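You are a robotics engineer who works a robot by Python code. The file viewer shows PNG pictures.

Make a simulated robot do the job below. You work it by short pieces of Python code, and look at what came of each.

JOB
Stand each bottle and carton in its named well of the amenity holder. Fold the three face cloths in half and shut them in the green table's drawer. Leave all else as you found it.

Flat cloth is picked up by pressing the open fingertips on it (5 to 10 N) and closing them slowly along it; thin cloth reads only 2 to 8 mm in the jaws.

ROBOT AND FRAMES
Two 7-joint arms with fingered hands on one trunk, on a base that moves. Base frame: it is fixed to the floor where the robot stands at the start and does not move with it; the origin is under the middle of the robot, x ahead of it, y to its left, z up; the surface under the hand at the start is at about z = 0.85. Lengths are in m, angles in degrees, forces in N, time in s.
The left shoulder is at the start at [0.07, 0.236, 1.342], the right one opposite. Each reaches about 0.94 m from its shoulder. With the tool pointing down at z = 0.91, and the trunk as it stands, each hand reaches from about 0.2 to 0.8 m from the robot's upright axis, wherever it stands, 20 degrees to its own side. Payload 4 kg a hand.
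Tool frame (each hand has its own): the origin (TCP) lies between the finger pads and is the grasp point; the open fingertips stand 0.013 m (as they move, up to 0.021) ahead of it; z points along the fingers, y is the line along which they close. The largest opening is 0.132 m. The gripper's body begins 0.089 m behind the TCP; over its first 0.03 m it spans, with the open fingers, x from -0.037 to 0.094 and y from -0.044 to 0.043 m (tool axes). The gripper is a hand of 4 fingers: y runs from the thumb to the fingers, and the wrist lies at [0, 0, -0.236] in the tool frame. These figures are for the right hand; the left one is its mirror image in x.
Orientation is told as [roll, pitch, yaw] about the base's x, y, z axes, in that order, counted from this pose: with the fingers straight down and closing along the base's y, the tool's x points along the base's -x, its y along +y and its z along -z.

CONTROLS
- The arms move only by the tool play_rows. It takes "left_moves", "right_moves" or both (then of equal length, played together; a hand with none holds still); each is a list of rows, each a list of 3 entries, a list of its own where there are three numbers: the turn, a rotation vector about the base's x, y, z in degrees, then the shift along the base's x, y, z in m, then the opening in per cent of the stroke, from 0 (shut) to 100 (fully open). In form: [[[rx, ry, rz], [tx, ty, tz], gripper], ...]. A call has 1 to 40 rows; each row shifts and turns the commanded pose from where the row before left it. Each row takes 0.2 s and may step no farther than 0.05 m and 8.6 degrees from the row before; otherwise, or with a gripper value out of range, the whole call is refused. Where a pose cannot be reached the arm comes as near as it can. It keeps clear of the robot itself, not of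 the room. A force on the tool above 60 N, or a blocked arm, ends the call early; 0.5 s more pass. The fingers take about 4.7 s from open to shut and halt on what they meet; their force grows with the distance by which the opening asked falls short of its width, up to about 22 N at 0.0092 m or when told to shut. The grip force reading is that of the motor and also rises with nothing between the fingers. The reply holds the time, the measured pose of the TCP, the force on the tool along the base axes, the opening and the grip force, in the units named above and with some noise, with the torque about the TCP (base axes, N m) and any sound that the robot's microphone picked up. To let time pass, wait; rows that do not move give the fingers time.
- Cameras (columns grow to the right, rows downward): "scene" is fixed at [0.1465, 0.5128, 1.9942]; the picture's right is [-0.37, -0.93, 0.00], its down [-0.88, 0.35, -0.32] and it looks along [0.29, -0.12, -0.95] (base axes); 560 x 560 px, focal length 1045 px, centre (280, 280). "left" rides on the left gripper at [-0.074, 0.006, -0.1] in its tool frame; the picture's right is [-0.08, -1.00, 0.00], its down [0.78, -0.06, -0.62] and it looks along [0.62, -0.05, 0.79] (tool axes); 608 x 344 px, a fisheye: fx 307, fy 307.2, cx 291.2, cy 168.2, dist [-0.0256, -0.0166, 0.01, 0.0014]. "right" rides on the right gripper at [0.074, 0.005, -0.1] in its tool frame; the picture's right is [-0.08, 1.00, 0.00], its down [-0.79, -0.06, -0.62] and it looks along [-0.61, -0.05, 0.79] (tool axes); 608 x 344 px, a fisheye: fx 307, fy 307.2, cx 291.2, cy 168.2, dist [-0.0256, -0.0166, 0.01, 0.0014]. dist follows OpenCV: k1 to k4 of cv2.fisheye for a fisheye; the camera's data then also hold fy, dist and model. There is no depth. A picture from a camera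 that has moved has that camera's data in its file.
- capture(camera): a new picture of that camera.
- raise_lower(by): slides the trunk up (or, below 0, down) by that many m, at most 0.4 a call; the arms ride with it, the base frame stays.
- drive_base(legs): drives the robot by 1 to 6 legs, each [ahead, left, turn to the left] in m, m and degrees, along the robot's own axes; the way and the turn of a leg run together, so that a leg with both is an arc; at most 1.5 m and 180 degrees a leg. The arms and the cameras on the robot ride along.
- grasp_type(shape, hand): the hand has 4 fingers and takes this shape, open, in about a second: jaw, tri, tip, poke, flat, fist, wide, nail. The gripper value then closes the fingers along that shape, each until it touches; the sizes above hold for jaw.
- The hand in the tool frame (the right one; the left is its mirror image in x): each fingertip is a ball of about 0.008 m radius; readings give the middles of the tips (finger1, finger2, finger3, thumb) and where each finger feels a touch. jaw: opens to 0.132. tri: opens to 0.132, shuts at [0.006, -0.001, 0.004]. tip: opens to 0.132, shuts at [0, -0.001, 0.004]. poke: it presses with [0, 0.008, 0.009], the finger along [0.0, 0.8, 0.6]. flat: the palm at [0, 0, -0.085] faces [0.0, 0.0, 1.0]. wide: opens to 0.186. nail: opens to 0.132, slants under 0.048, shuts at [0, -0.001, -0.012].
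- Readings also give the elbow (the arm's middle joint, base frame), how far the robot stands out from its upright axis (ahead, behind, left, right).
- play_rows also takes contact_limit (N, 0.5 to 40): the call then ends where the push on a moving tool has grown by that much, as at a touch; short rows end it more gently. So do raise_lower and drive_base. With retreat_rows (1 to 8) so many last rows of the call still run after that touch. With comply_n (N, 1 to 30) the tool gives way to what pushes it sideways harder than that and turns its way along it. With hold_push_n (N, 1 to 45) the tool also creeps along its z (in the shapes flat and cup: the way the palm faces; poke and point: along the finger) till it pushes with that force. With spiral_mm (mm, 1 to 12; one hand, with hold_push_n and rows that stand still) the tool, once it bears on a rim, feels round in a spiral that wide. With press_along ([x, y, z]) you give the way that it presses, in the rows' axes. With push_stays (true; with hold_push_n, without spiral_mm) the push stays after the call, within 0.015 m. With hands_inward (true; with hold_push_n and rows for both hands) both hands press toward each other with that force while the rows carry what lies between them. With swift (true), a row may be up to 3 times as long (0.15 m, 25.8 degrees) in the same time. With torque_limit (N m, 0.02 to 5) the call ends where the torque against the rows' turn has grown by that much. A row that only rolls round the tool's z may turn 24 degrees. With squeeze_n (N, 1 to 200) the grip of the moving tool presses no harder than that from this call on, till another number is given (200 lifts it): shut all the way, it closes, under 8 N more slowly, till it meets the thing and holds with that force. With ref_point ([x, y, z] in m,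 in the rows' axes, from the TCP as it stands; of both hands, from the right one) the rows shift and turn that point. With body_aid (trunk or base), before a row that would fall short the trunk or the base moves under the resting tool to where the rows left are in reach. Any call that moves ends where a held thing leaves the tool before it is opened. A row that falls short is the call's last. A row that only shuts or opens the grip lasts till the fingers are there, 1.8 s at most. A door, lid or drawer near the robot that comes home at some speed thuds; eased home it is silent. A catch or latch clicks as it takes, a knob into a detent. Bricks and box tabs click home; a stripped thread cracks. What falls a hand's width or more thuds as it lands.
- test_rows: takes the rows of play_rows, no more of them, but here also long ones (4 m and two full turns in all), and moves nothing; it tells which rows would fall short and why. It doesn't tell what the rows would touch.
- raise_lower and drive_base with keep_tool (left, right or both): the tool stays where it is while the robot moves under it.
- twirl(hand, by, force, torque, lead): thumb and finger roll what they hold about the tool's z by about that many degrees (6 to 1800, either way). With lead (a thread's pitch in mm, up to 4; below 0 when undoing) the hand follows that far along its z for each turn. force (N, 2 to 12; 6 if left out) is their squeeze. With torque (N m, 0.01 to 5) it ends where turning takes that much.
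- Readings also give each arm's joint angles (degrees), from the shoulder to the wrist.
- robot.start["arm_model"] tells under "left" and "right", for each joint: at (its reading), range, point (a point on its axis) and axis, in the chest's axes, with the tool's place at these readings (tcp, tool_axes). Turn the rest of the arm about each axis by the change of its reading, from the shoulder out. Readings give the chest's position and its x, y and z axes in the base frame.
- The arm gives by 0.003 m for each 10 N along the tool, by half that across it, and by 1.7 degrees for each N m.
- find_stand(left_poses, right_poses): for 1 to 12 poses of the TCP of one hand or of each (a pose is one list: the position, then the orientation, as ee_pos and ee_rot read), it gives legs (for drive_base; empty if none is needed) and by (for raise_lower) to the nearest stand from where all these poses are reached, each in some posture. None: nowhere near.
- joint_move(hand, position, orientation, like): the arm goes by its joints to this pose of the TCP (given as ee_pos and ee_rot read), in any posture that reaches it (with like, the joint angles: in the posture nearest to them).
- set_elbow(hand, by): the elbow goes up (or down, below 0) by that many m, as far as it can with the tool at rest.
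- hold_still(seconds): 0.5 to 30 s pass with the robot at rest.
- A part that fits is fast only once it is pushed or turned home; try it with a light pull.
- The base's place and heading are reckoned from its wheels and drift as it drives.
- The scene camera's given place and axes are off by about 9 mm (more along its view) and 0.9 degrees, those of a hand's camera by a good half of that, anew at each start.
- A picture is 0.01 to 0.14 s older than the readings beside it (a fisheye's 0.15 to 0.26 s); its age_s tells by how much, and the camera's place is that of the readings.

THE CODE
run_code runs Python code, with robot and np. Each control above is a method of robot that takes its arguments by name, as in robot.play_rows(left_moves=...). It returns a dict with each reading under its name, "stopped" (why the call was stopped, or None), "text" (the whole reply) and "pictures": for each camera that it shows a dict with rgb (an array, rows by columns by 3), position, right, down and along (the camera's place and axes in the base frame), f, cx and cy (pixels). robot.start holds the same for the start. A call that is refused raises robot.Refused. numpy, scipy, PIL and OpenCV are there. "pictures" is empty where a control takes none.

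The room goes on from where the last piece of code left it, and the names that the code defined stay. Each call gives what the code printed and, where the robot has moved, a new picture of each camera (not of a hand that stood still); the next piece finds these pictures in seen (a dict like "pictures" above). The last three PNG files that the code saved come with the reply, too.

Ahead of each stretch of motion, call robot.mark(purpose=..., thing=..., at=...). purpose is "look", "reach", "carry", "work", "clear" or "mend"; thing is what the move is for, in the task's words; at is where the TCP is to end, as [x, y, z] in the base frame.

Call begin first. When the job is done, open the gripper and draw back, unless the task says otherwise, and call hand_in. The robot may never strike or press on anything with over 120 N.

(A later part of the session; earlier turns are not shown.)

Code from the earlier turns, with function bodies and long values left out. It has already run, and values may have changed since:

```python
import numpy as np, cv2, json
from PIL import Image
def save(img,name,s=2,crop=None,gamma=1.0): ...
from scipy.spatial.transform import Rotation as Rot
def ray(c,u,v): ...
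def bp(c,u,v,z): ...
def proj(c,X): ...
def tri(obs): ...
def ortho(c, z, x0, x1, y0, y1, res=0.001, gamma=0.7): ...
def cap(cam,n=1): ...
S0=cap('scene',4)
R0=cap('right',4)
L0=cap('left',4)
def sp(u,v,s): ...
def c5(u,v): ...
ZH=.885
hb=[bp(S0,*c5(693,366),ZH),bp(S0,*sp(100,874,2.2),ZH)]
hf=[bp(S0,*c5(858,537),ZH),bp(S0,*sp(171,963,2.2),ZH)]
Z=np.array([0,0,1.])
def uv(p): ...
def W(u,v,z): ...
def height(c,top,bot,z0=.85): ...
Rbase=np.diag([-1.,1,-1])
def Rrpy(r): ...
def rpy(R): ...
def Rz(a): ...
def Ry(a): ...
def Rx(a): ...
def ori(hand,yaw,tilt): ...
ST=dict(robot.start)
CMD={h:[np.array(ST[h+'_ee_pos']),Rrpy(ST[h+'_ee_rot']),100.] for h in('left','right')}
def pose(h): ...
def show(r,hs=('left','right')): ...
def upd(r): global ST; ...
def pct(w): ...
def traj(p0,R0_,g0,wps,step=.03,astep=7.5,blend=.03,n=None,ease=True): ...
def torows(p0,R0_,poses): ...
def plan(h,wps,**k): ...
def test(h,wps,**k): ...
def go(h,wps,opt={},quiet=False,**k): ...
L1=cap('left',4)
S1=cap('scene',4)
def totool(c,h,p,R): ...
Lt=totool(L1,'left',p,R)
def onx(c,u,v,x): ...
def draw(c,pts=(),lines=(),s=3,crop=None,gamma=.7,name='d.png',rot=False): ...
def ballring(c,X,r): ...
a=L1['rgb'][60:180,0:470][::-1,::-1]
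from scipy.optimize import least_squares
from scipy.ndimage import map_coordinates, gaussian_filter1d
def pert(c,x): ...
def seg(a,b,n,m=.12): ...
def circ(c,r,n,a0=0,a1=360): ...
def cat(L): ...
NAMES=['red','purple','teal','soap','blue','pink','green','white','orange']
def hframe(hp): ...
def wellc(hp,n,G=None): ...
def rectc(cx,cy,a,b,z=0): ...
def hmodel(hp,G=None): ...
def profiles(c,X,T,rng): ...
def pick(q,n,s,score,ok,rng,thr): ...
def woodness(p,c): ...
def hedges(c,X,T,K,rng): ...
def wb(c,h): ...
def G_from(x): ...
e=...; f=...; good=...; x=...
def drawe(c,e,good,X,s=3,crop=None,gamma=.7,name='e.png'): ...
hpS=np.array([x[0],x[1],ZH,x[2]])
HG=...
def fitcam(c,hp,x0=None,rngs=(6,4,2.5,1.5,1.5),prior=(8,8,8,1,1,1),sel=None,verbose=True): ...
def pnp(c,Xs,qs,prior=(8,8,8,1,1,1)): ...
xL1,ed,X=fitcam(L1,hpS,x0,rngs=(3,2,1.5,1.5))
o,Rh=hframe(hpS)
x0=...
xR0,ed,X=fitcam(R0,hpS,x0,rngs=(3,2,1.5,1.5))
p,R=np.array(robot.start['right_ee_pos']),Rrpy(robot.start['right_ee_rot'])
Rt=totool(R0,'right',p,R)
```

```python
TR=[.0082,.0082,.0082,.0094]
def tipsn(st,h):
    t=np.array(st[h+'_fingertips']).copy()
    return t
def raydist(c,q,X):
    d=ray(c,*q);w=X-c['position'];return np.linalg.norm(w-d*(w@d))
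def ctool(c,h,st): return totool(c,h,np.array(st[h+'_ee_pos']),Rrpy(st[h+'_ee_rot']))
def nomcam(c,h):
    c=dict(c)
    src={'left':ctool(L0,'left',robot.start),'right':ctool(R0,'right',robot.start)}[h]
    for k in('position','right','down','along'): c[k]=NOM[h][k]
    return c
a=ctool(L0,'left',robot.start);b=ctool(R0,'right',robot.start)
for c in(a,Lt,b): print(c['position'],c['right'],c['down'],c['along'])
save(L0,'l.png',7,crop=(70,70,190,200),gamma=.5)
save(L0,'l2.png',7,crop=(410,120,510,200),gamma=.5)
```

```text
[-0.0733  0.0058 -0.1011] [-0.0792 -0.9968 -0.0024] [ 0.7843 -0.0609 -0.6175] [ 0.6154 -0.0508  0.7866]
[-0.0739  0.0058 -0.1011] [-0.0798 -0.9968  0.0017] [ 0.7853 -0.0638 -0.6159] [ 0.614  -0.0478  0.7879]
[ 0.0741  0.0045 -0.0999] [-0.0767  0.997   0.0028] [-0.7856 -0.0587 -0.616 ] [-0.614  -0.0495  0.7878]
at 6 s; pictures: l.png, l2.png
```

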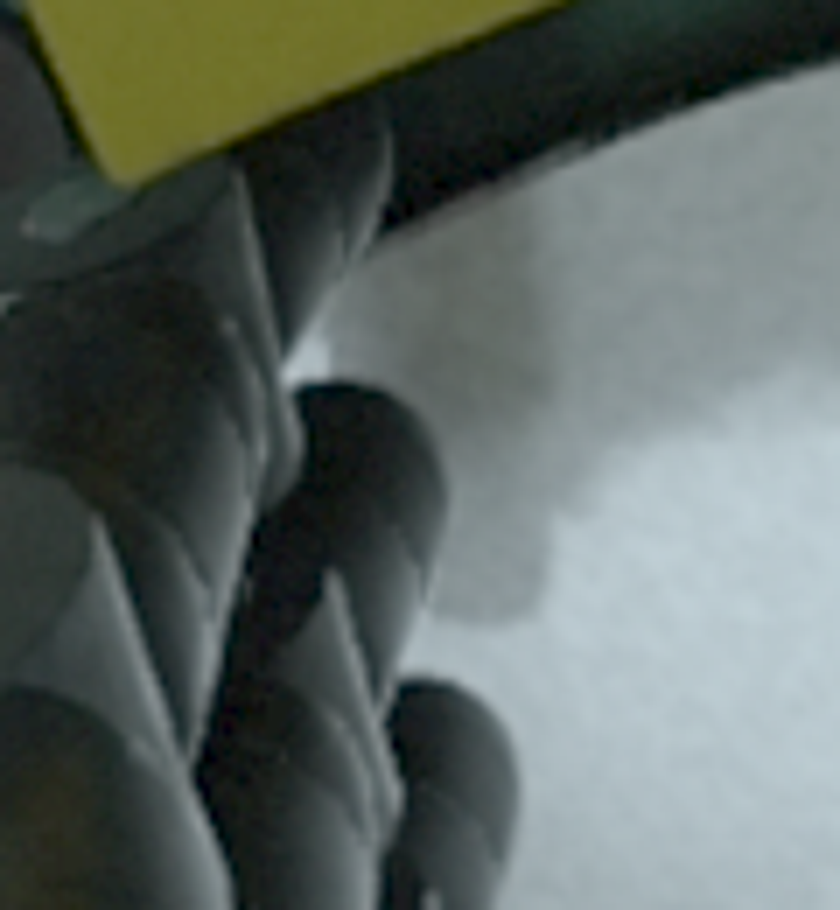

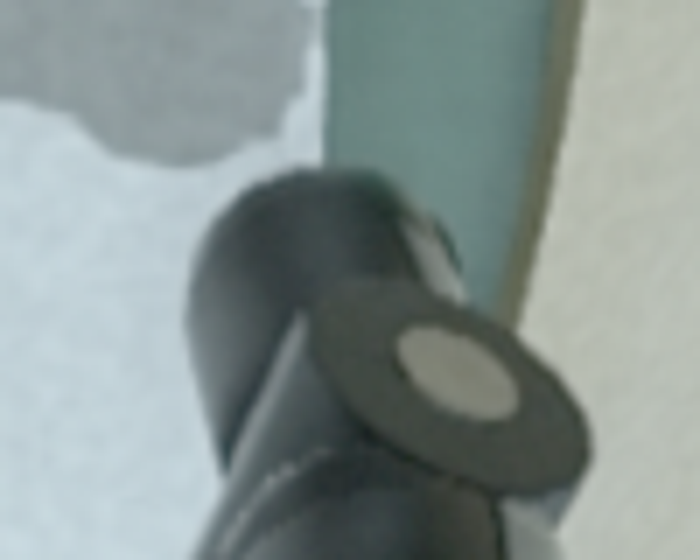

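```python
def mk(pos,r,d,a):
    A=np.stack([r,d,a],1);u_,_,vt=np.linalg.svd(A);A=u_@vt;return np.array(pos),A
NOM={'left':mk([-.0738,.0056,-.1006],[-.0785,-.9969,0],[.785,-.0618,-.6164],[.6145,-.0487,.7875]),
     'right':mk([.0738,.005,-.1002],[-.0785,.9969,0],[-.785,-.0618,-.6164],[-.6145,-.0487,.7875])}
def toolcam(c,h,m=None):
    c=dict(c);c['position']=NOM[h][0];c['right'],c['down'],c['along']=NOM[h][1].T
    return c if m is None else pert(c,m)
def toolpose(c,h,m=None):
    """tool pose that goes with the camera c, given the mount correction m"""
    t=toolcam(c,h,m);A=np.stack([c['right'],c['down'],c['along']],1);B=np.stack([t['right'],t['down'],t['along']],1)
    R=A@B.T;u_,_,vt=np.linalg.svd(R);R=u_@vt
    return c['position']-R@t['position'],R
def cr(o,s,L): return [(o[0]+(u+.5)/s-.5,o[1]+(v+.5)/s-.5) for u,v in L]
tipsL1=[[-.023,.0411,.0048],[0,.0411,.0048],[.023,.0411,.0048],[0,-.0432,.004]]
tipsO=[[-.023,.074,.0048],[0,.074,.0048],[.023,.074,.0048],[0,-.076,.004]]
obsL=[]
for i,L in enumerate([[(310,200),(300,160),(270,122),(298,245)],[(328,465),(318,425),(290,392),(315,510)],[(351,685),(340,645),(305,610),(335,728)],[(1146,520),(1160,480),(1200,445)]]):
    obsL+=[(q,np.array(tipsL1[i]),i) for q in cr((140,50),5,L)]
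for i,L in [(0,[(392,165)]),(1,[(447,490),(430,425),(385,390),(340,381)]),(2,[(520,790),(505,725),(465,688),(425,678)])]:
    obsL+=[(q,np.array(tipsO[i]),i) for q in cr((70,70),7,L)]
obsL+=[(q,np.array(tipsO[3]),3) for q in cr((410,120),7,[(186,305),(205,235),(255,188),(320,168)])]
obsR=[]
for i,L in [(0,[(1278,160),(1290,115),(1330,92)]),(1,[(1243,320),(1258,282),(1290,265)]),(2,[(1213,455),(1228,422),(1255,410)]),(3,[(194,385),(178,345),(130,322)])]:
    X=np.array(tipsO[i])*[-1,1,1]; obsR+=[(q,X,i) for q in cr((90,60),3.6,L)]
def tipres(c,h,m,obs,dr=0): 
    t=toolcam(c,h,m); return np.array([(raydist(t,q,X)-TR[i]-dr*1e-3)*1000 for q,X,i in obs])
MNT={}
for h,c,obs in[('left',L1,obsL),('right',R0,obsR)]:
    r=least_squares(lambda x:np.r_[tipres(c,h,x[:6],obs,x[6])/.3,x[:6]/[3,3,4,.4,.4,.4],x[6]/.4],np.zeros(7));print(h,r.x,np.round(r.fun[:-7]*.3,2));MNT[h]=r.x[:6]
for h,c,xx in[('left',L1,xL1),('right',R0,xR0)]:
    pt,Rt_=toolpose(c,h);pm,Rm=toolpose(pert(c,xx),h,MNT[h])
    print(h,'told',pt,rpy(Rt_),'map-told',uv(pm-pt)*1000,np.degrees(Rot.from_matrix(Rm@Rt_.T).as_rotvec()))
```

```text
left [ 0.5122  1.4588  8.0219  0.4663  0.4447  0.128  -0.2155] [ 0.24  0.3   0.37 -0.21  0.16  0.26  0.23 -0.32  0.2   0.2   0.11 -0.41  0.38  0.53  0.28  0.38 -0.3   0.03 -0.24 -0.44 -0.19 -0.02 -0.22 -0.51
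 -0.19 -0.2  -0.39 -0.15]
right [ 3.0825 -1.8554  2.3549  0.2552  0.0169 -0.6001 -0.1985] [-0.02  0.12 -0.06  0.17  0.23 -0.15 -0.37  0.07 -0.21 -0.09  0.08  0.12]
left told [0.3757 0.4555 1.0003] [   0.3187   11.8696 -161.8296] map-told [ 4.6167 12.5745  4.4268] [ 0.9111 -0.6175  0.3766]
right told [0.5574 0.0285 0.9727] [0.1502 0.1417 0.3087] map-told [5.936  1.1492 3.1218] [-0.4077 -0.6642 -0.1598]
at 6 s; pictures: none, as the robot has not moved
```

```python
BOX={'soap':[.018,.046,.07],'purple':[.026,.042,.07],'teal':[.020,.036,.11],'red':[.030,.030,.08]}
def boxcorners(o,R,d):
    return np.array([o+R@[sx*d[0]/2,sy*d[1]/2,z*d[2]] for z in(0,1) for sx,sy in[(-1,-1),(1,-1),(1,1),(-1,1)]])
FACES=[((0,3,2,1),[0,0,-1]),((4,5,6,7),[0,0,1]),((0,1,5,4),[0,-1,0]),((1,2,6,5),[1,0,0]),((2,3,7,6),[0,1,0]),((3,0,4,7),[-1,0,0])]
def boxvis(c,o,R,d):
    C=boxcorners(o,R,d);E={}
    for f,nn in FACES:
        w=c['position']-C[list(f)].mean(0)
        if (R@nn)@w/np.linalg.norm(w)>0:
            for j in range(4):
                a,b=f[j],f[(j+1)%4]; E.setdefault(tuple(sorted((a,b))),[]).append((a,b))
    return [(v[0],len(v)==1) for v in E.values()]
def boxmodel(o,R,d,vis):
    C=boxcorners(o,R,d);L=[];K=[]
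    for (a,b),sil in vis:
        n=12 if abs(a-b)==4 else 9
        L.append(seg(C[a],C[b],n,.08 if abs(a-b)==4 else .15));K+=[1 if sil else 0]*n
    X,T=cat(L);return X,T,np.array(K)
BOT=dict(r=.015,hb=.072,rc=.013,h=.09)
def botmodel(c,o,R,B=None):
    B=B or BOT; w=R.T@(c['position']-o);D=np.hypot(w[0],w[1]);a=np.degrees(np.arctan2(w[1],w[0]));L=[];K=[]
    for r,z0,z1,n,k in[(B['r'],.003,B['hb']-.004,14,1),(B['rc'],B['hb']+.004,B['h']-.002,4,2)]:
        b=np.degrees(np.arccos(min(r/D,.999)))
        for sg in(-1,1):
            e=np.array([np.cos(np.radians(a+sg*b)),np.sin(np.radians(a+sg*b)),0])*r
            A,Bq=e+[0,0,z0],e+[0,0,z1]
            L.append(seg(A,Bq,n,0) if sg>0 else seg(Bq,A,n,0));K+=[k]*n
    b=np.degrees(np.arccos(min(B['r']/D,.999)))
    L.append(circ(np.zeros(3),B['r'],16,a-b+8,a+b-8));K+=[3]*16
    b=np.degrees(np.arccos(min(B['rc']/D,.999)))
    L.append(circ(np.array([0,0,B['h']]),B['rc'],14,a+b+8,a+360-b-8));K+=[2]*14
    X,T=cat(L);return X@R.T+o,T@R.T,np.array(K)
def iscol(p,c,name):
    p=p/c.get('wb',np.ones(3)); r,g,b=p[...,0],p[...,1],p[...,2]; s=r+g+b+10
    return {'soap':(b<.42*g)&(g>.75*r)&(g<1.2*r),'purple':(b>1.25*g)&(r>1.0*g),'teal':(r<.6*g)&(b>.8*g)&(b<1.25*g),'red':(r>1.5*g)&(r>1.5*b),
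      'blue':(b>1.25*g)&(g>1.1*r),'pink':(r>1.15*g)&(b>.98*g),'green':(g>1.5*r)&(g>1.45*b),'white':(s>130)&(abs(r-g)<.2*g)&(abs(b-g)<.2*g),'orange':(r>1.35*g)&(b<.5*g),'cap':(s<170)&(abs(r-g)<.25*g+4)&(abs(b-g)<.25*g+4)}[name]
def oedges(c,X,T,K,rng,name):
    q,n,s,pr,ok=profiles(c,X,T,rng)
    sc=np.linalg.norm(gaussian_filter1d(pr,2.5,axis=1,order=1)*4,axis=-1)
    m=np.where((K==2)[:,None],iscol(pr,c,'cap'),iscol(pr,c,name)).astype(float)
    m=np.roll(m,-8,1)
    e,n,good,k=pick(q,n,s,sc*(.15+.85*gaussian_filter1d(m,3,axis=1)>.5)+1e-3*sc,ok,rng,2.5)
    i=np.arange(len(k));good&=m[i,k]>0
    # refine on the plain gradient
    kk=np.clip(k,1,len(s)-2)
    for _ in range(6): kk=np.clip(kk+(sc[i,kk+1]>sc[i,kk])*1-(sc[i,kk-1]>sc[i,kk])*1,1,len(s)-2)
    a,b,c_=sc[i,kk-1],sc[i,kk],sc[i,kk+1]
    off=s[kk]+.25*np.clip(.5*(a-c_)/(a-2*b+c_-1e-9),-1,1)
    return q+n*off[:,None],n,good&(abs(off)<=rng)
ZT=ZH-.035
def fitobj(name,cams,x0,mk_,rngs=(3,2,1.5),prior=None,sel=None,verbose=True):
    """mk_(x)->(o,R,dims)"""
    x=np.array(x0,float);x0=x.copy()
    for rng in rngs:
        D=[]
        for c in cams:
            if name in BOX:
                vis=boxvis(c,*mk_(x)); f=(lambda x,vis=vis:boxmodel(*mk_(x),vis))
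            else: f=(lambda x,c=c:botmodel(c,*mk_(x)))
            X,T,K=f(x);e,n,g=oedges(c,X,T,K,rng,name)
            if sel is not None: g&=sel(c,X,K)
            D.append((c,f,e,n,g))
        F=lambda x:np.concatenate([((proj(c,f(x)[0])-e)*n).sum(1)[g] for c,f,e,n,g in D]+[.3*(x-x0)/prior])
        r=least_squares(F,x,loss='cauchy',f_scale=max(.3,rng/6),x_scale=prior);x=r.x
    rr=r.fun[:-len(x)]
    if verbose: print(name,x,'n',[int(d[4].sum()) for d in D],'med',round(float(np.median(abs(rr))),2),'inl',round(float((abs(rr)<.6).mean()),2))
    return x,[(c,e,g,f(x)[0]) for c,f,e,n,g in D]
def sheet(Ds,name='e.png',s=5,gamma=.65,Wd=1500):
    ims=[]
    for c,e,g,X in Ds:
        q=proj(c,X);q=q[q[:,0]>-500];H,W_=c['rgb'].shape[:2]
        x0,y0=np.maximum(q.min(0)-12,0).astype(int);x1,y1=np.minimum(q.max(0)+12,[W_,H]).astype(int)
        if x1<=x0 or y1<=y0: continue
        drawe(c,e,g,X,s,(x0,y0,x1,y1),gamma,'/tmp/t.png');ims.append(np.array(Image.open('/tmp/t.png')))
    rows=[[]];w=0
    for im in ims:
        if w+im.shape[1]>Wd and rows[-1]: rows.append([]);w=0
        rows[-1].append(im);w+=im.shape[1]
    Wm=max(sum(i.shape[1] for i in r) for r in rows);out=[]
    for r in rows:
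        h=max(i.shape[0] for i in r);a=np.hstack([np.pad(i,((0,h-i.shape[0]),(0,0),(0,0))) for i in r]);out.append(np.pad(a,((0,0),(0,Wm-a.shape[1]),(0,0))))
    Image.fromarray(np.vstack(out)).save(name)
L1m=pert(L1,xL1);R0m=pert(R0,xR0)
# soap start values
q=[sp(*a,2.5) for a in[(643,101),(784,108),(619,210),(798,223),(619,265),(789,276)]]
mkb=lambda n:(lambda x:(W(x[0],x[1],x[4]),Rz(x[2]),[BOX[n][0],BOX[n][1],x[3]]))
r=least_squares(lambda x:(proj(L1m,boxcorners(*mkb('soap')(x))[[0,3,4,7,5,6]])-q).ravel(),[.54,.32,18,.07,.85]);print(r.x,abs(r.fun).max())
OB={};DS=[]
pb=np.array([.005,.005,3,.01,.005])
OB['soap'],D=fitobj('soap',[L1m],r.x,mkb('soap'),prior=pb);DS+=D
p=uv(np.array([.5291,.1163,0])@np.array([[np.cos(.3054),np.sin(.3054),0],[-np.sin(.3054),np.cos(.3054),0],[0,0,1]]))
OB['red'],D=fitobj('red',[S1,L1m],[p[0],p[1],18.9,.08,.85],mkb('red'),prior=pb,rngs=(4,3,2,1.5));DS+=D
p=uv(np.array([.5447,.0484,0])@np.array([[np.cos(.3054),np.sin(.3054),0],[-np.sin(.3054),np.cos(.3054),0],[0,0,1]]))
OB['teal'],D=fitobj('teal',[S1],[p[0],p[1],16.7,.11,.85],mkb('teal'),prior=pb*[1,1,1,1,.1]);DS+=D
q=[sp(*a,2) for a in[(490,216),(550,233),(459,311),(541,327),(441,396),(505,412)]]
r=least_squares(lambda x:(proj(R0m,boxcorners(*mkb('purple')(x))[[2,3,6,7,5,4]])-q).ravel(),[.58,-.2,68,.07,.85]);print(r.x,abs(r.fun).max())
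r2=least_squares(lambda x:(proj(R0m,boxcorners(*mkb('purple')(x))[[3,2,7,6,4,5]])-q).ravel(),[.58,-.2,68,.07,.85]);print(r2.x,abs(r2.fun).max())
OB['purple'],D=fitobj('purple',[R0m],(r if r.cost<r2.cost else r2).x,mkb('purple'),prior=pb);DS+=D
sheet(DS)
```

```text
[ 0.5395  0.3254 18.4164  0.0651  0.8557] 0.5357664665002417
soap [ 0.5403  0.3252 18.1426  0.0666  0.8539] n [67] med 0.16 inl 0.99
red [ 0.5305  0.1089 19.1064  0.0806  0.8498] n [89, 86] med 0.18 inl 0.93
teal [ 0.5449  0.0416 16.5215  0.1117  0.85  ] n [88] med 0.13 inl 0.99
[ 1.9506 -1.2026 21.2516  1.289  -2.2804] 25.679544421211688
[ 0.5912 -0.2008 67.536   0.0657  0.8468] 1.4623049213767558
purple [ 0.5878 -0.1988 66.7496  0.0639  0.8528] n [69] med 0.14 inl 0.9
at 6 s; pictures: t.png, e.png
```

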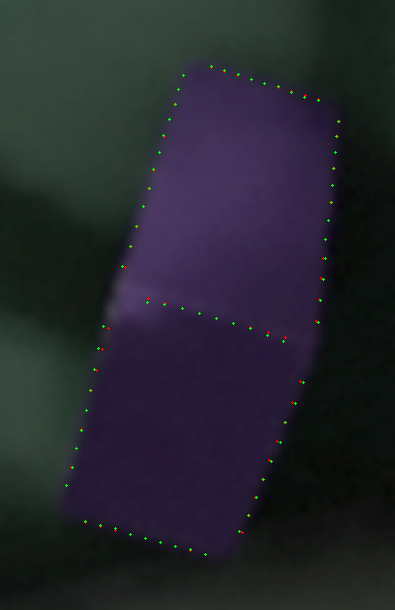

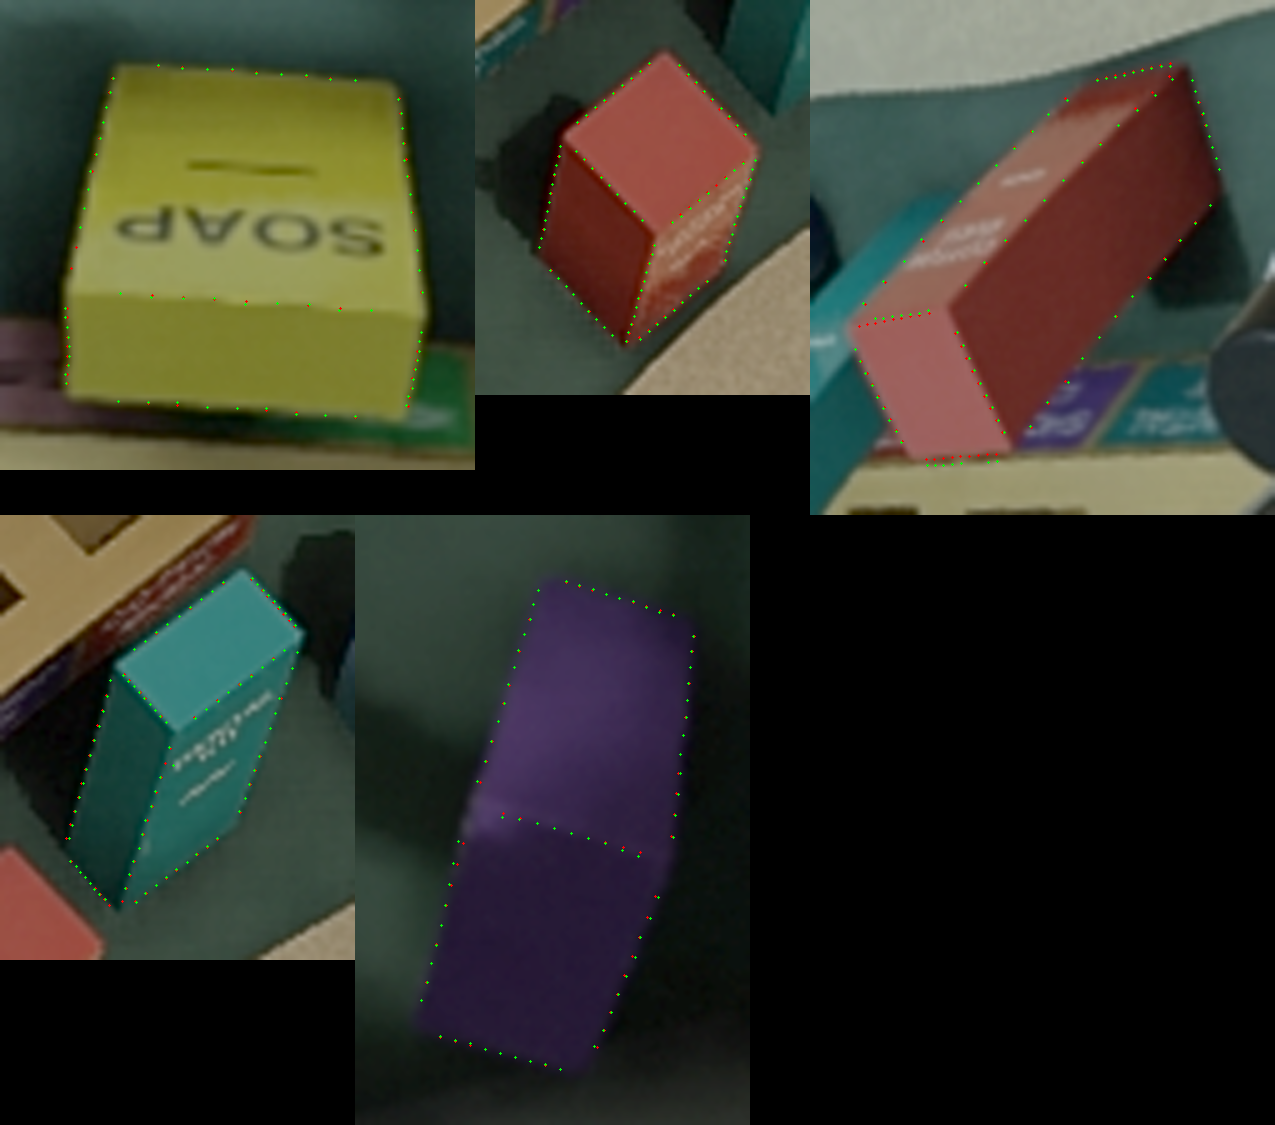

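```python
DS=[]
mkbot=lambda x:(W(x[0],x[1],x[2]),np.eye(3),None)
for n,q,cams in[('blue',(1036,369),[S1,R0m]),('orange',(1003,160),[S1,R0m]),('white',(695,655),[S1,L1m]),('pink',(322,950),[S1,L1m]),('green',None,[S1,R0m])]:
    p=uv(bp(S1,*sp(*q,2.2),.94)) if q else uv(bp(R0m,*sp(790,213,2),.94))
    OB[n],D=fitobj(n,cams,[p[0],p[1],.85],mkbot,prior=np.array([.005,.005,.003]),rngs=(5,4,3,2,1.5));DS+=D
sheet(DS,s=4)
```

```text
blue [ 0.5326 -0.0268  0.8563] n [46, 23] med 0.27 inl 0.78
orange [ 0.6284 -0.0948  0.8558] n [51, 43] med 0.38 inl 0.7
white [0.5279 0.2017 0.8548] n [44, 56] med 0.39 inl 0.62
pink [0.5285 0.4247 0.8551] n [51, 52] med 0.28 inl 0.9
green [ 0.5527 -0.0945  0.8558] n [53, 49] med 0.37 inl 0.65
at 6 s; pictures: t.png, e.png
```

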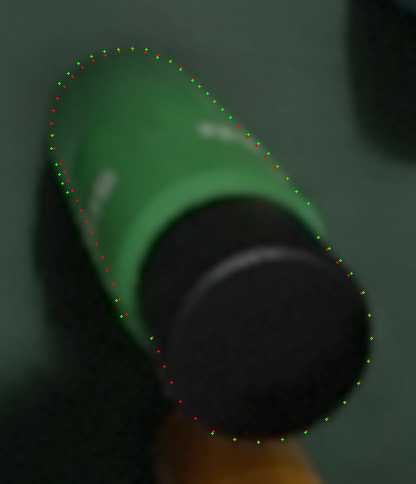

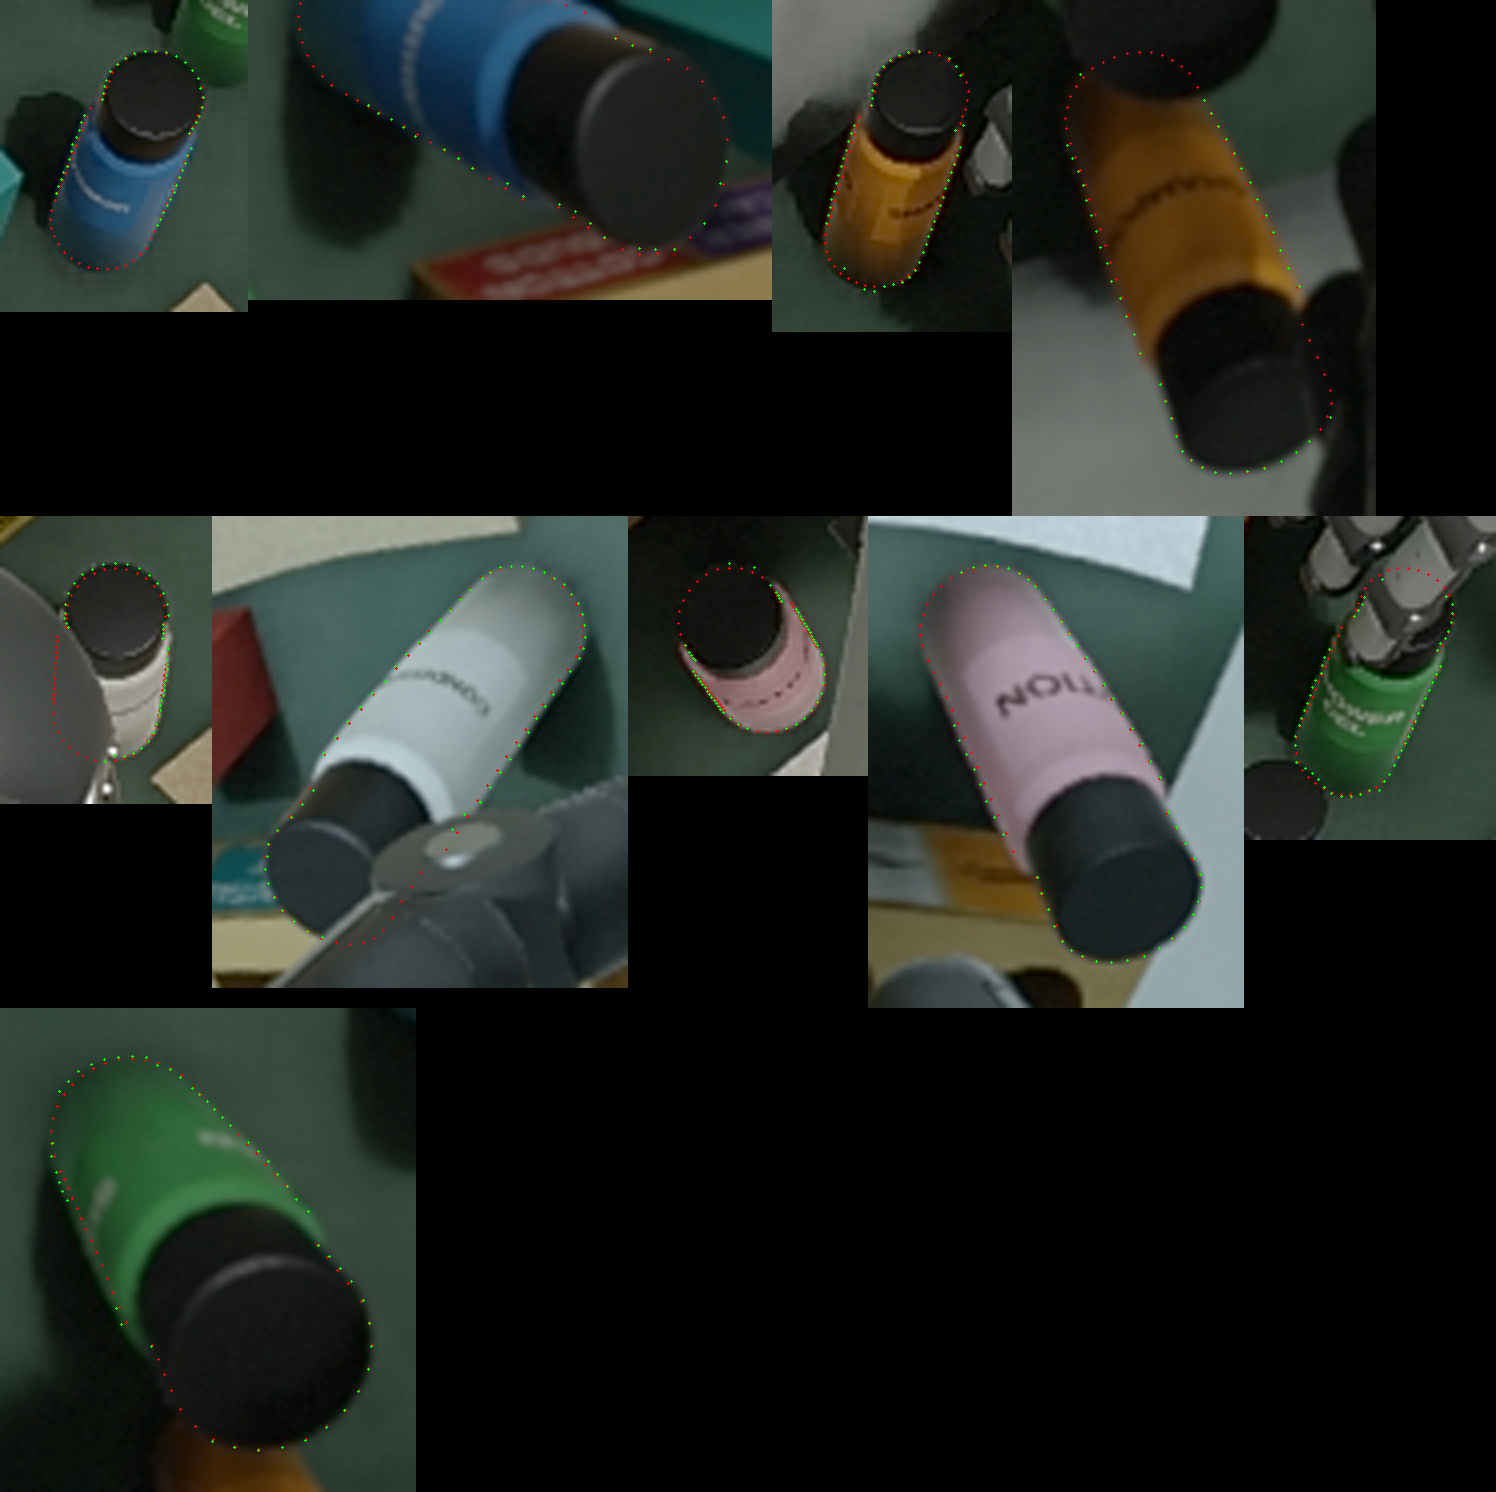

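```python
views={'S':(S1,np.zeros(6),[10,10,15,1,1,1]),'L':(L1,xL1,[10]*3+[1]*3),'R':(R0,xR0,[10]*3+[1]*3)}
use={'soap':'L','red':'SL','teal':'SR','purple':'R','blue':'SR','orange':'SR','white':'SL','pink':'SL','green':'SR'}
names=list(use)
def unpack(x):
    cams={k:pert(v[0],x[6*i:6*i+6]) for i,(k,v) in enumerate(views.items())};j=18
    zt=x[j];B=dict(r=x[j+1],rc=x[j+2],h=x[j+3],hb=x[j+3]-.02);j+=4;ob={}
    for n in names:
        if n in BOX: ob[n]=(W(x[j],x[j+1],zt),Rz(x[j+2]),[BOX[n][0],BOX[n][1],x[j+3]]);j+=4
        else: ob[n]=(W(x[j],x[j+1],zt),np.eye(3),B);j+=2
    return cams,zt,ob
x=np.r_[np.concatenate([v[1] for v in views.values()]),.855,.015,.013,.09];pr_=np.r_[np.concatenate([v[2] for v in views.values()]),.005,.001,.001,.005]
for n in names:
    if n in BOX: x=np.r_[x,OB[n][:3],OB[n][3]+OB[n][4]-.855];pr_=np.r_[pr_,.005,.005,3,.005]
    else: x=np.r_[x,OB[n][:2]];pr_=np.r_[pr_,.005,.005]
xi=x.copy();Xh,Th,Kh=hmodel(hpS)
for rng in(3,2,1.5,1.5):
    cams,zt,ob=unpack(x);D=[]
    for k,c in cams.items():
        e,n_,g=hedges(c,Xh,Th,Kh,rng);D.append((k,None,None,e,n_,g))
        for n in names:
            if k in use[n]:
                vis=boxvis(c,*ob[n]) if n in BOX else None
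                X,T,K=boxmodel(*ob[n],vis) if n in BOX else botmodel(c,*ob[n])
                e,n_,g=oedges(c,X,T,K,rng,n);D.append((k,n,vis,e,n_,g))
    def F(x,parts=False):
        cams,zt,ob=unpack(x);out=[]
        for k,n,vis,e,n_,g in D:
            X=Xh if n is None else (boxmodel(*ob[n],vis) if n in BOX else botmodel(cams[k],*ob[n]))[0]
            out.append(((proj(cams[k],X)-e)*n_).sum(1)[g])
        return out if parts else np.concatenate(out+[.3*(x-xi)/pr_])
    r=least_squares(F,x,loss='cauchy',f_scale=.3,x_scale=pr_,max_nfev=15);x=r.x
print(x[:18].reshape(3,6),x[18:22]);cams,ZT,ob=unpack(x)
for n in names: print(n,uv(ob[n][0]),rpy(ob[n][1]@Rbase)[2],ob[n][2] if n in BOX else '')
for d,rr in zip(D,F(x,True)): print(d[0],d[1],len(rr),'mean %.2f med %.2f'%(np.median(rr),np.median(abs(rr))),end=' | ')
xS,xL1,xR0=x[:6],x[6:12],x[12:18]
for h,c,xx in[('left',L1,xL1),('right',R0,xR0)]:
    pt,Rt_=toolpose(c,h);pm,Rm=toolpose(pert(c,xx),h,MNT[h])
    print('\n',h,'map-told',uv(pm-pt)*1000,np.degrees(Rot.from_matrix(Rm@Rt_.T).as_rotvec()))
for n in NAMES: print(n,uv(wellc(hpS,n)))
```

```text
[[-1.3809  6.5233  0.9475  0.3127  0.0616  0.0543]
 [10.9382  9.2161  9.3901  0.0524  1.1504  0.3764]
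 [ 6.2244  3.3822  4.0368 -0.2551 -0.0848 -0.746 ]] [0.8535 0.0155 0.0132 0.0916]
soap [0.5406 0.3251 0.8535] 18.161318120220898 [0.018, 0.046, np.float64(0.06777008017656372)]
red [0.5298 0.1101 0.8535] 19.01155895403081 [0.03, 0.03, np.float64(0.07864887821246366)]
teal [0.5445 0.042  0.8535] 17.349746484706966 [0.02, 0.036, np.float64(0.10800843861587274)]
purple [ 0.5878 -0.1985  0.8535] 66.8195982567731 [0.026, 0.042, np.float64(0.06326188896177544)]
blue [ 0.5327 -0.0267  0.8535] 0.0 
orange [ 0.6288 -0.0951  0.8535] 0.0 
white [0.5288 0.2012 0.8535] 0.0 
pink [0.5295 0.4249 0.8535] 0.0 
green [ 0.5533 -0.0952  0.8535] 0.0 
S None 269 mean 0.00 med 0.05 | S red 89 mean 0.03 med 0.12 | S teal 90 mean 0.09 med 0.18 | S blue 47 mean 0.06 med 0.16 | S orange 49 mean 0.01 med 0.14 | S white 44 mean -0.07 med 0.19 | S pink 52 mean -0.07 med 0.09 | S green 50 mean -0.07 med 0.18 | L None 189 mean -0.11 med 0.14 | L soap 67 mean -0.02 med 0.16 | L red 82 mean 0.08 med 0.23 | L white 56 mean -0.06 med 0.17 | L pink 53 mean 0.10 med 0.19 | R None 76 mean -0.20 med 0.20 | R teal 35 mean 0.06 med 0.16 | R purple 69 mean -0.07 med 0.18 | R blue 23 mean -0.11 med 0.28 | R orange 45 mean 0.02 med 0.19 | R green 61 mean 0.09 med 0.23 | 
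 left map-told [ 5.716  12.4561  5.4148] [ 0.7532 -0.1268  0.3842]

 right map-told [6.6929 0.3914 2.5649] [-0.2046 -0.4973  0.0534]
red [0.6143 0.0012 0.885 ]
purple [0.6145 0.058  0.885 ]
teal [0.6146 0.1148 0.885 ]
soap [0.6148 0.1716 0.885 ]
blue [0.6149 0.2284 0.885 ]
pink [0.6151 0.2852 0.885 ]
green [0.6153 0.342  0.885 ]
white [0.6154 0.3988 0.885 ]
orange [0.6156 0.4556 0.885 ]
at 6 s; pictures: none, as the robot has not moved
```

```python
BOT=dict(r=.0153,rc=.0132,h=.0915,hb=.0715)
for n in BOX: BOX[n][2]=round(float(ob[n][2][2]),4)
OBJ={n:(ob[n][0],rpy(ob[n][1]@Rbase)[2]) for n in names}
Sm=pert(S1,xS)
OFF={}
def setoff(h,c,cm):
    pt,Rt_=toolpose(c,h);pm,Rm=toolpose(cm,h,MNT[h]);OFF[h]=(pm-pt,Rm@Rt_.T)
    print(h,'told',uv(pt),'map-told',uv(pm-pt)*1000,np.degrees(Rot.from_matrix(Rm@Rt_.T).as_rotvec()))
setoff('left',L1,pert(L1,xL1));setoff('right',R0,pert(R0,xR0))
def told(h,p,R): return p-OFF[h][0],OFF[h][1].T@R
def mapcam(c,h):
    """best guess of the camera in the map frame"""
    pt,Rt_=toolpose(c,h);p=pt+OFF[h][0];R=OFF[h][1]@Rt_;t=toolcam(c,h,MNT[h]);c=dict(c)
    c['position']=p+R@t['position']
    for k in('right','down','along'):c[k]=R@t[k]
    return c
def height_of(n): return BOX[n][2] if n in BOX else BOT['h']
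def grasp(h,n,yaw=None,tilt=12,depth=.011):
    o,y=OBJ[n];R=ori(h,y if yaw is None else yaw,tilt)
    return o+Z*(height_of(n)-depth)-R[:,2]*.0045,R
def look(h,n=3): return wb(cap(h,n),h)
pg,Rg=told('right',*grasp('right','purple'))
pre=pg+Z*.058
robot.mark(purpose='reach',thing='shower cap carton',at=pg.tolist())
r=go('right',[(pre,Rg,48)],astep=7)
R1=look('right');c=mapcam(R1,'right')
X,T,K=hmodel(hpS);C=boxmodel(*ob['purple'],boxvis(c,*ob['purple']))[0]
drawe(c,np.zeros((0,2)),np.zeros(0,bool),np.vstack([X,C]),2.5,None,.55)
```

```text
left told [0.4997 0.3145 1.0003] map-told [ 5.716  12.4561  5.4148] [ 0.7532 -0.1268  0.3842]
right told [ 0.5381 -0.148   0.9727] map-told [6.6929 0.3914 2.5649] [-0.2046 -0.4973  0.0534]
t 9.6 stopped: None
right pos [ 0.6135 -0.0078  0.9663] uv [ 0.58   -0.2     0.9663] rot [0.9, -12.0, 66.5] F [0.0, 0.1, 0.1] T [-0.02, 0.0, -0.01] w 0.063 gf 0.1 j [102.4, 9.1, -125.7, 78.4, -46.2, 18.0, 7.9]
  | right joints allow a turn about the tool's z of: [190.0, -190.0]
at 10 s; pictures: scene, right, e.png
```

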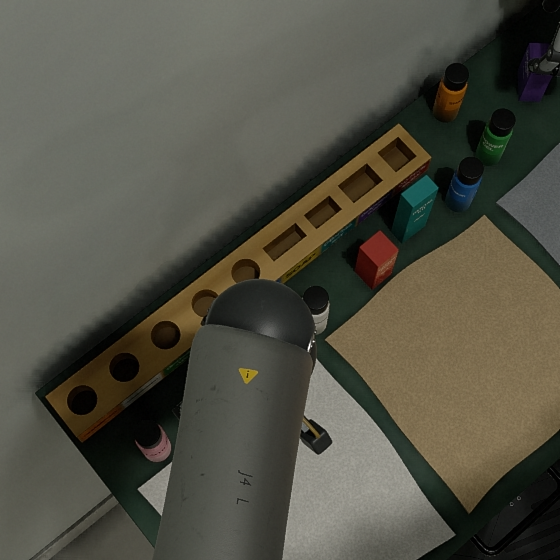

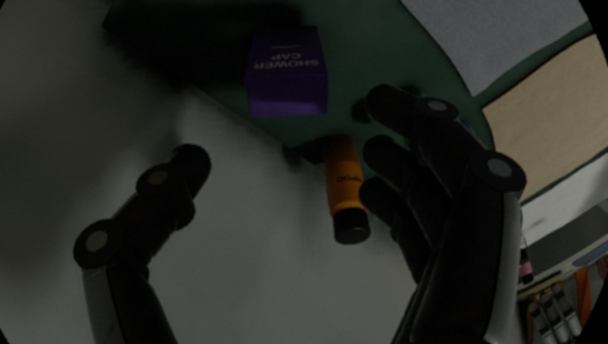

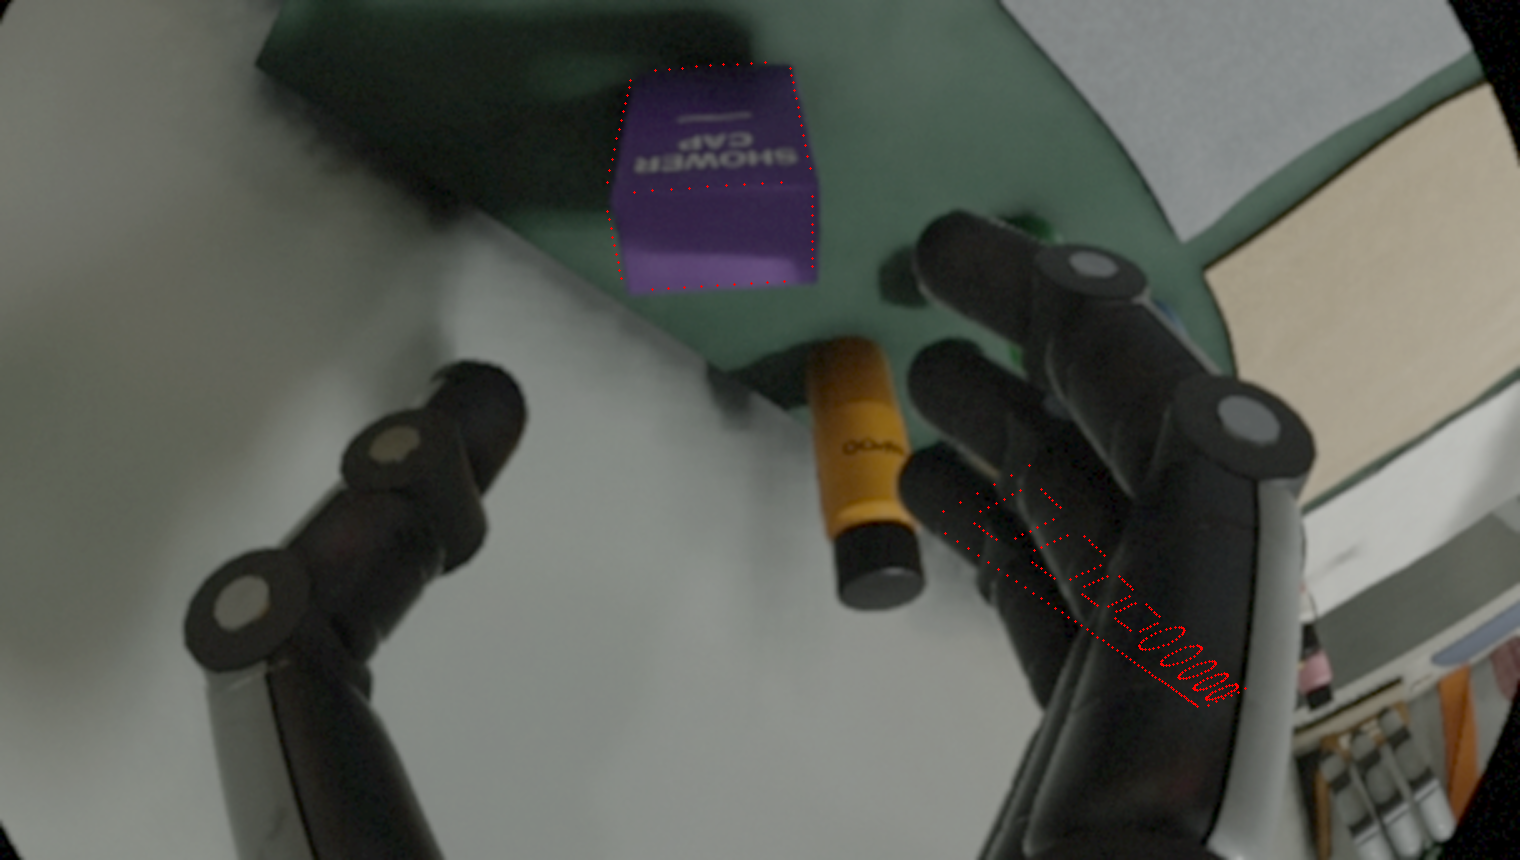

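```python
def tipobs(c,h,st,rng=3):
    t=toolcam(c,h,MNT[h]);tp=np.array(st[h+'_fingertips']);out=[];sx=1 if h=='right' else -1
    tp[:3,0]=sx*np.array([.023,0,-.023]);tp[3,0]=0;tp[:3,2]=.0048;tp[3,2]=.004
    if np.ptp(tp[:3,1])<.002: tp[:3,1]=tp[:3,1].mean()
    for i,X in enumerate(tp):
        ring=ballring(t,X,TR[i]-.0002)[:-1];T=np.roll(ring,-1,0)-np.roll(ring,1,0);T/=np.linalg.norm(T,axis=1)[:,None]
        d=ring-X;d/=np.linalg.norm(d,axis=1)[:,None];want=np.array([0,-.9 if i<3 else .8,.45 if i<3 else .6])
        s_=d@want; k=s_>.72*s_.max()
        q,n,s,pr,ok=profiles(t,ring[k],T[k],rng)
        sc=np.linalg.norm(gaussian_filter1d(pr,2.5,axis=1,order=1)*4,axis=-1)
        e,n,g,_=pick(q,n,s,sc,ok,rng,5)
        out+=[(tuple(a),X,i) for a in e[g]]
    return out
obsR2=tipobs(R1,'right',ST)
OBS={'left':obsL,'right':obsR+obsR2}
def remount(h,c):
    r=least_squares(lambda x:np.r_[tipres(c,h,x[:6],OBS[h],x[6])/.4,x[:6]/[3,3,4,.4,.4,.4],x[6]/.4],np.r_[MNT[h],0],loss='soft_l1');print(h,r.x,np.std(r.fun[:-7]*.4),len(OBS[h]));MNT[h]=r.x[:6]
remount('right',R1);setoff('right',R0,pert(R0,xR0))
c=mapcam(R1,'right')
p=uv(OBJ['purple'][0])
x,D=fitobj('purple',[c],[p[0],p[1],OBJ['purple'][1],BOX['purple'][2],ZT],mkb('purple'),prior=np.array([.005,.005,3,.003,.002]),rngs=(4,3,2,1.5))
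S2=pert(look('scene'),xS)
x2,D2=fitobj('purple',[S2],[p[0],p[1],OBJ['purple'][1],BOX['purple'][2],ZT],mkb('purple'),prior=np.array([.005,.005,3,.0005,.0002]),rngs=(3,2,1.5))
sheet(D+D2)
t=toolcam(R1,'right',MNT['right'])
drawe(t,np.array([o[0] for o in obsR2]),np.ones(len(obsR2),bool),np.vstack([ballring(t,np.array(X),TR[i]) for i,X in enumerate(ST['right_fingertips'])]),5,(150,70,430,230),.5,'e2.png')
```

```text
right [ 4.3139 -2.5632  2.2423 -0.0693 -0.2642 -0.5393 -0.4705] 0.25662570397826423 43
right told [ 0.5381 -0.148   0.9727] map-told [ 6.5305 -0.23    2.4804] [ 0.0012 -0.1856  0.2738]
purple [ 0.587  -0.1968 67.1323  0.0633  0.8537] n [53] med 0.16 inl 0.85
purple [ 0.5882 -0.1974 66.0871  0.0638  0.8535] n [67] med 0.12 inl 0.97
at 10 s; pictures: t.png, e.png, e2.png
```

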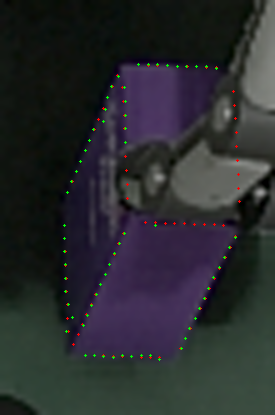

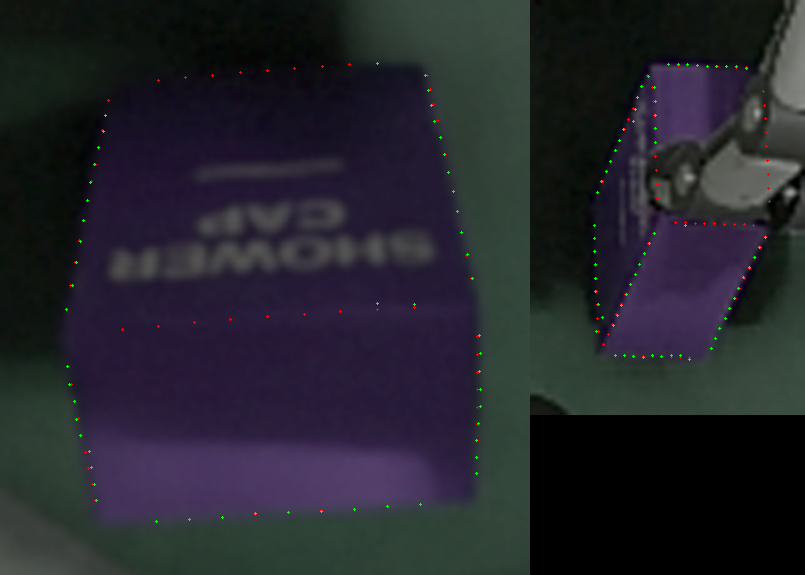

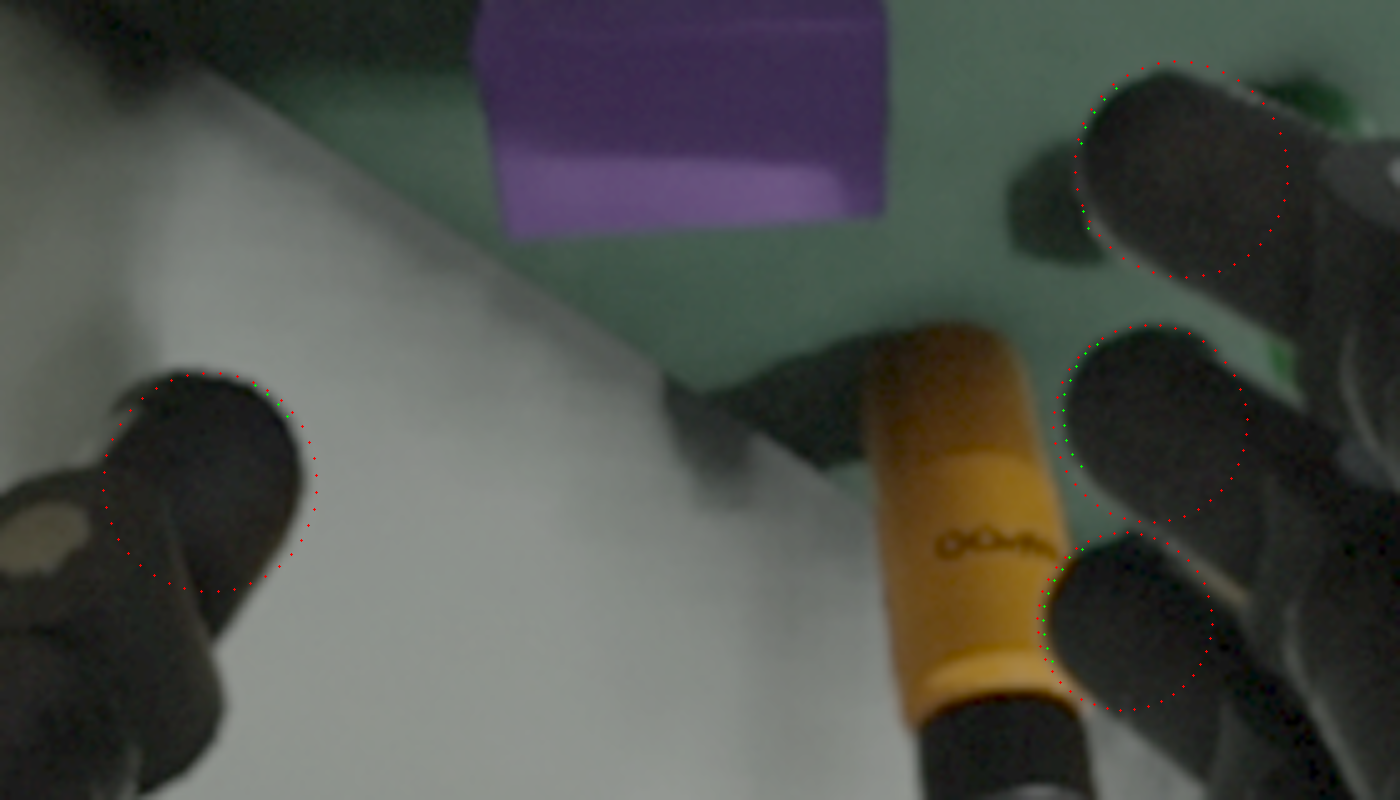

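```python
OBJ['purple']=(W(x[0],x[1],ZT),66.8)
pg,Rg=told('right',*grasp('right','purple',depth=.012))
pg=pg+Rg[:,1]*.0004
r=go('right',[(pg,Rg,pct(.056))],step=.016)
def grip(h,w,n=1,sq=None,quiet=False,**opt):
    g=pct(w);CMD[h][2]=g
    if sq is not None: opt['squeeze_n']=sq
    r=upd(robot.play_rows(**{h+'_moves':[[[0,0,0],[0,0,0],g]]*n},**opt))
    if not quiet: show(r,(h,));print(r[h+'_fingertips'])
    return r
r=grip('right',.036,2,sq=9)
R2=look('right');save(R2,'r.png',2.5,gamma=.55)
```

```text
t 11.0 stopped: None
right pos [ 0.6115 -0.0053  0.9057] uv [ 0.5789 -0.197   0.9057] rot [0.0, -11.8, 66.7] F [-0.2, -0.1, -0.1] T [0.01, -0.02, 0.0] w 0.0554 gf 0.1 j [94.7, 7.6, -125.4, 73.7, -45.2, 12.9, 4.7]
  | right joints allow a turn about the tool's z of: [200.0, -190.0]
t 12.7 stopped: None
right pos [ 0.6117 -0.0054  0.9062] uv [ 0.5791 -0.1972  0.9062] rot [0.0, -11.8, 66.7] F [0.3, -0.3, 0.7] T [0.01, 0.01, 0.01] w 0.0359 gf 2.4 j [94.7, 7.7, -125.4, 73.7, -45.2, 12.9, 4.8]
  | left_mean force: [0.1, 0.11, -0.21]
  | right_mean force: [-0.05, 0.04, 0.19]
  | right_touch: [-, [-0.0004, 0.0228, 0.0051], -, [0.0003, -0.0189, 0.0039]]
  | right joints allow a turn about the tool's z of: [200.0, -190.0]
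[[0.0233, 0.0232, 0.0039], [0.0001, 0.0289, 0.0063], [-0.0227, 0.0228, 0.0042], [-0.0004, -0.0271, 0.0032]]
at 13 s; pictures: scene, right, r.png
```

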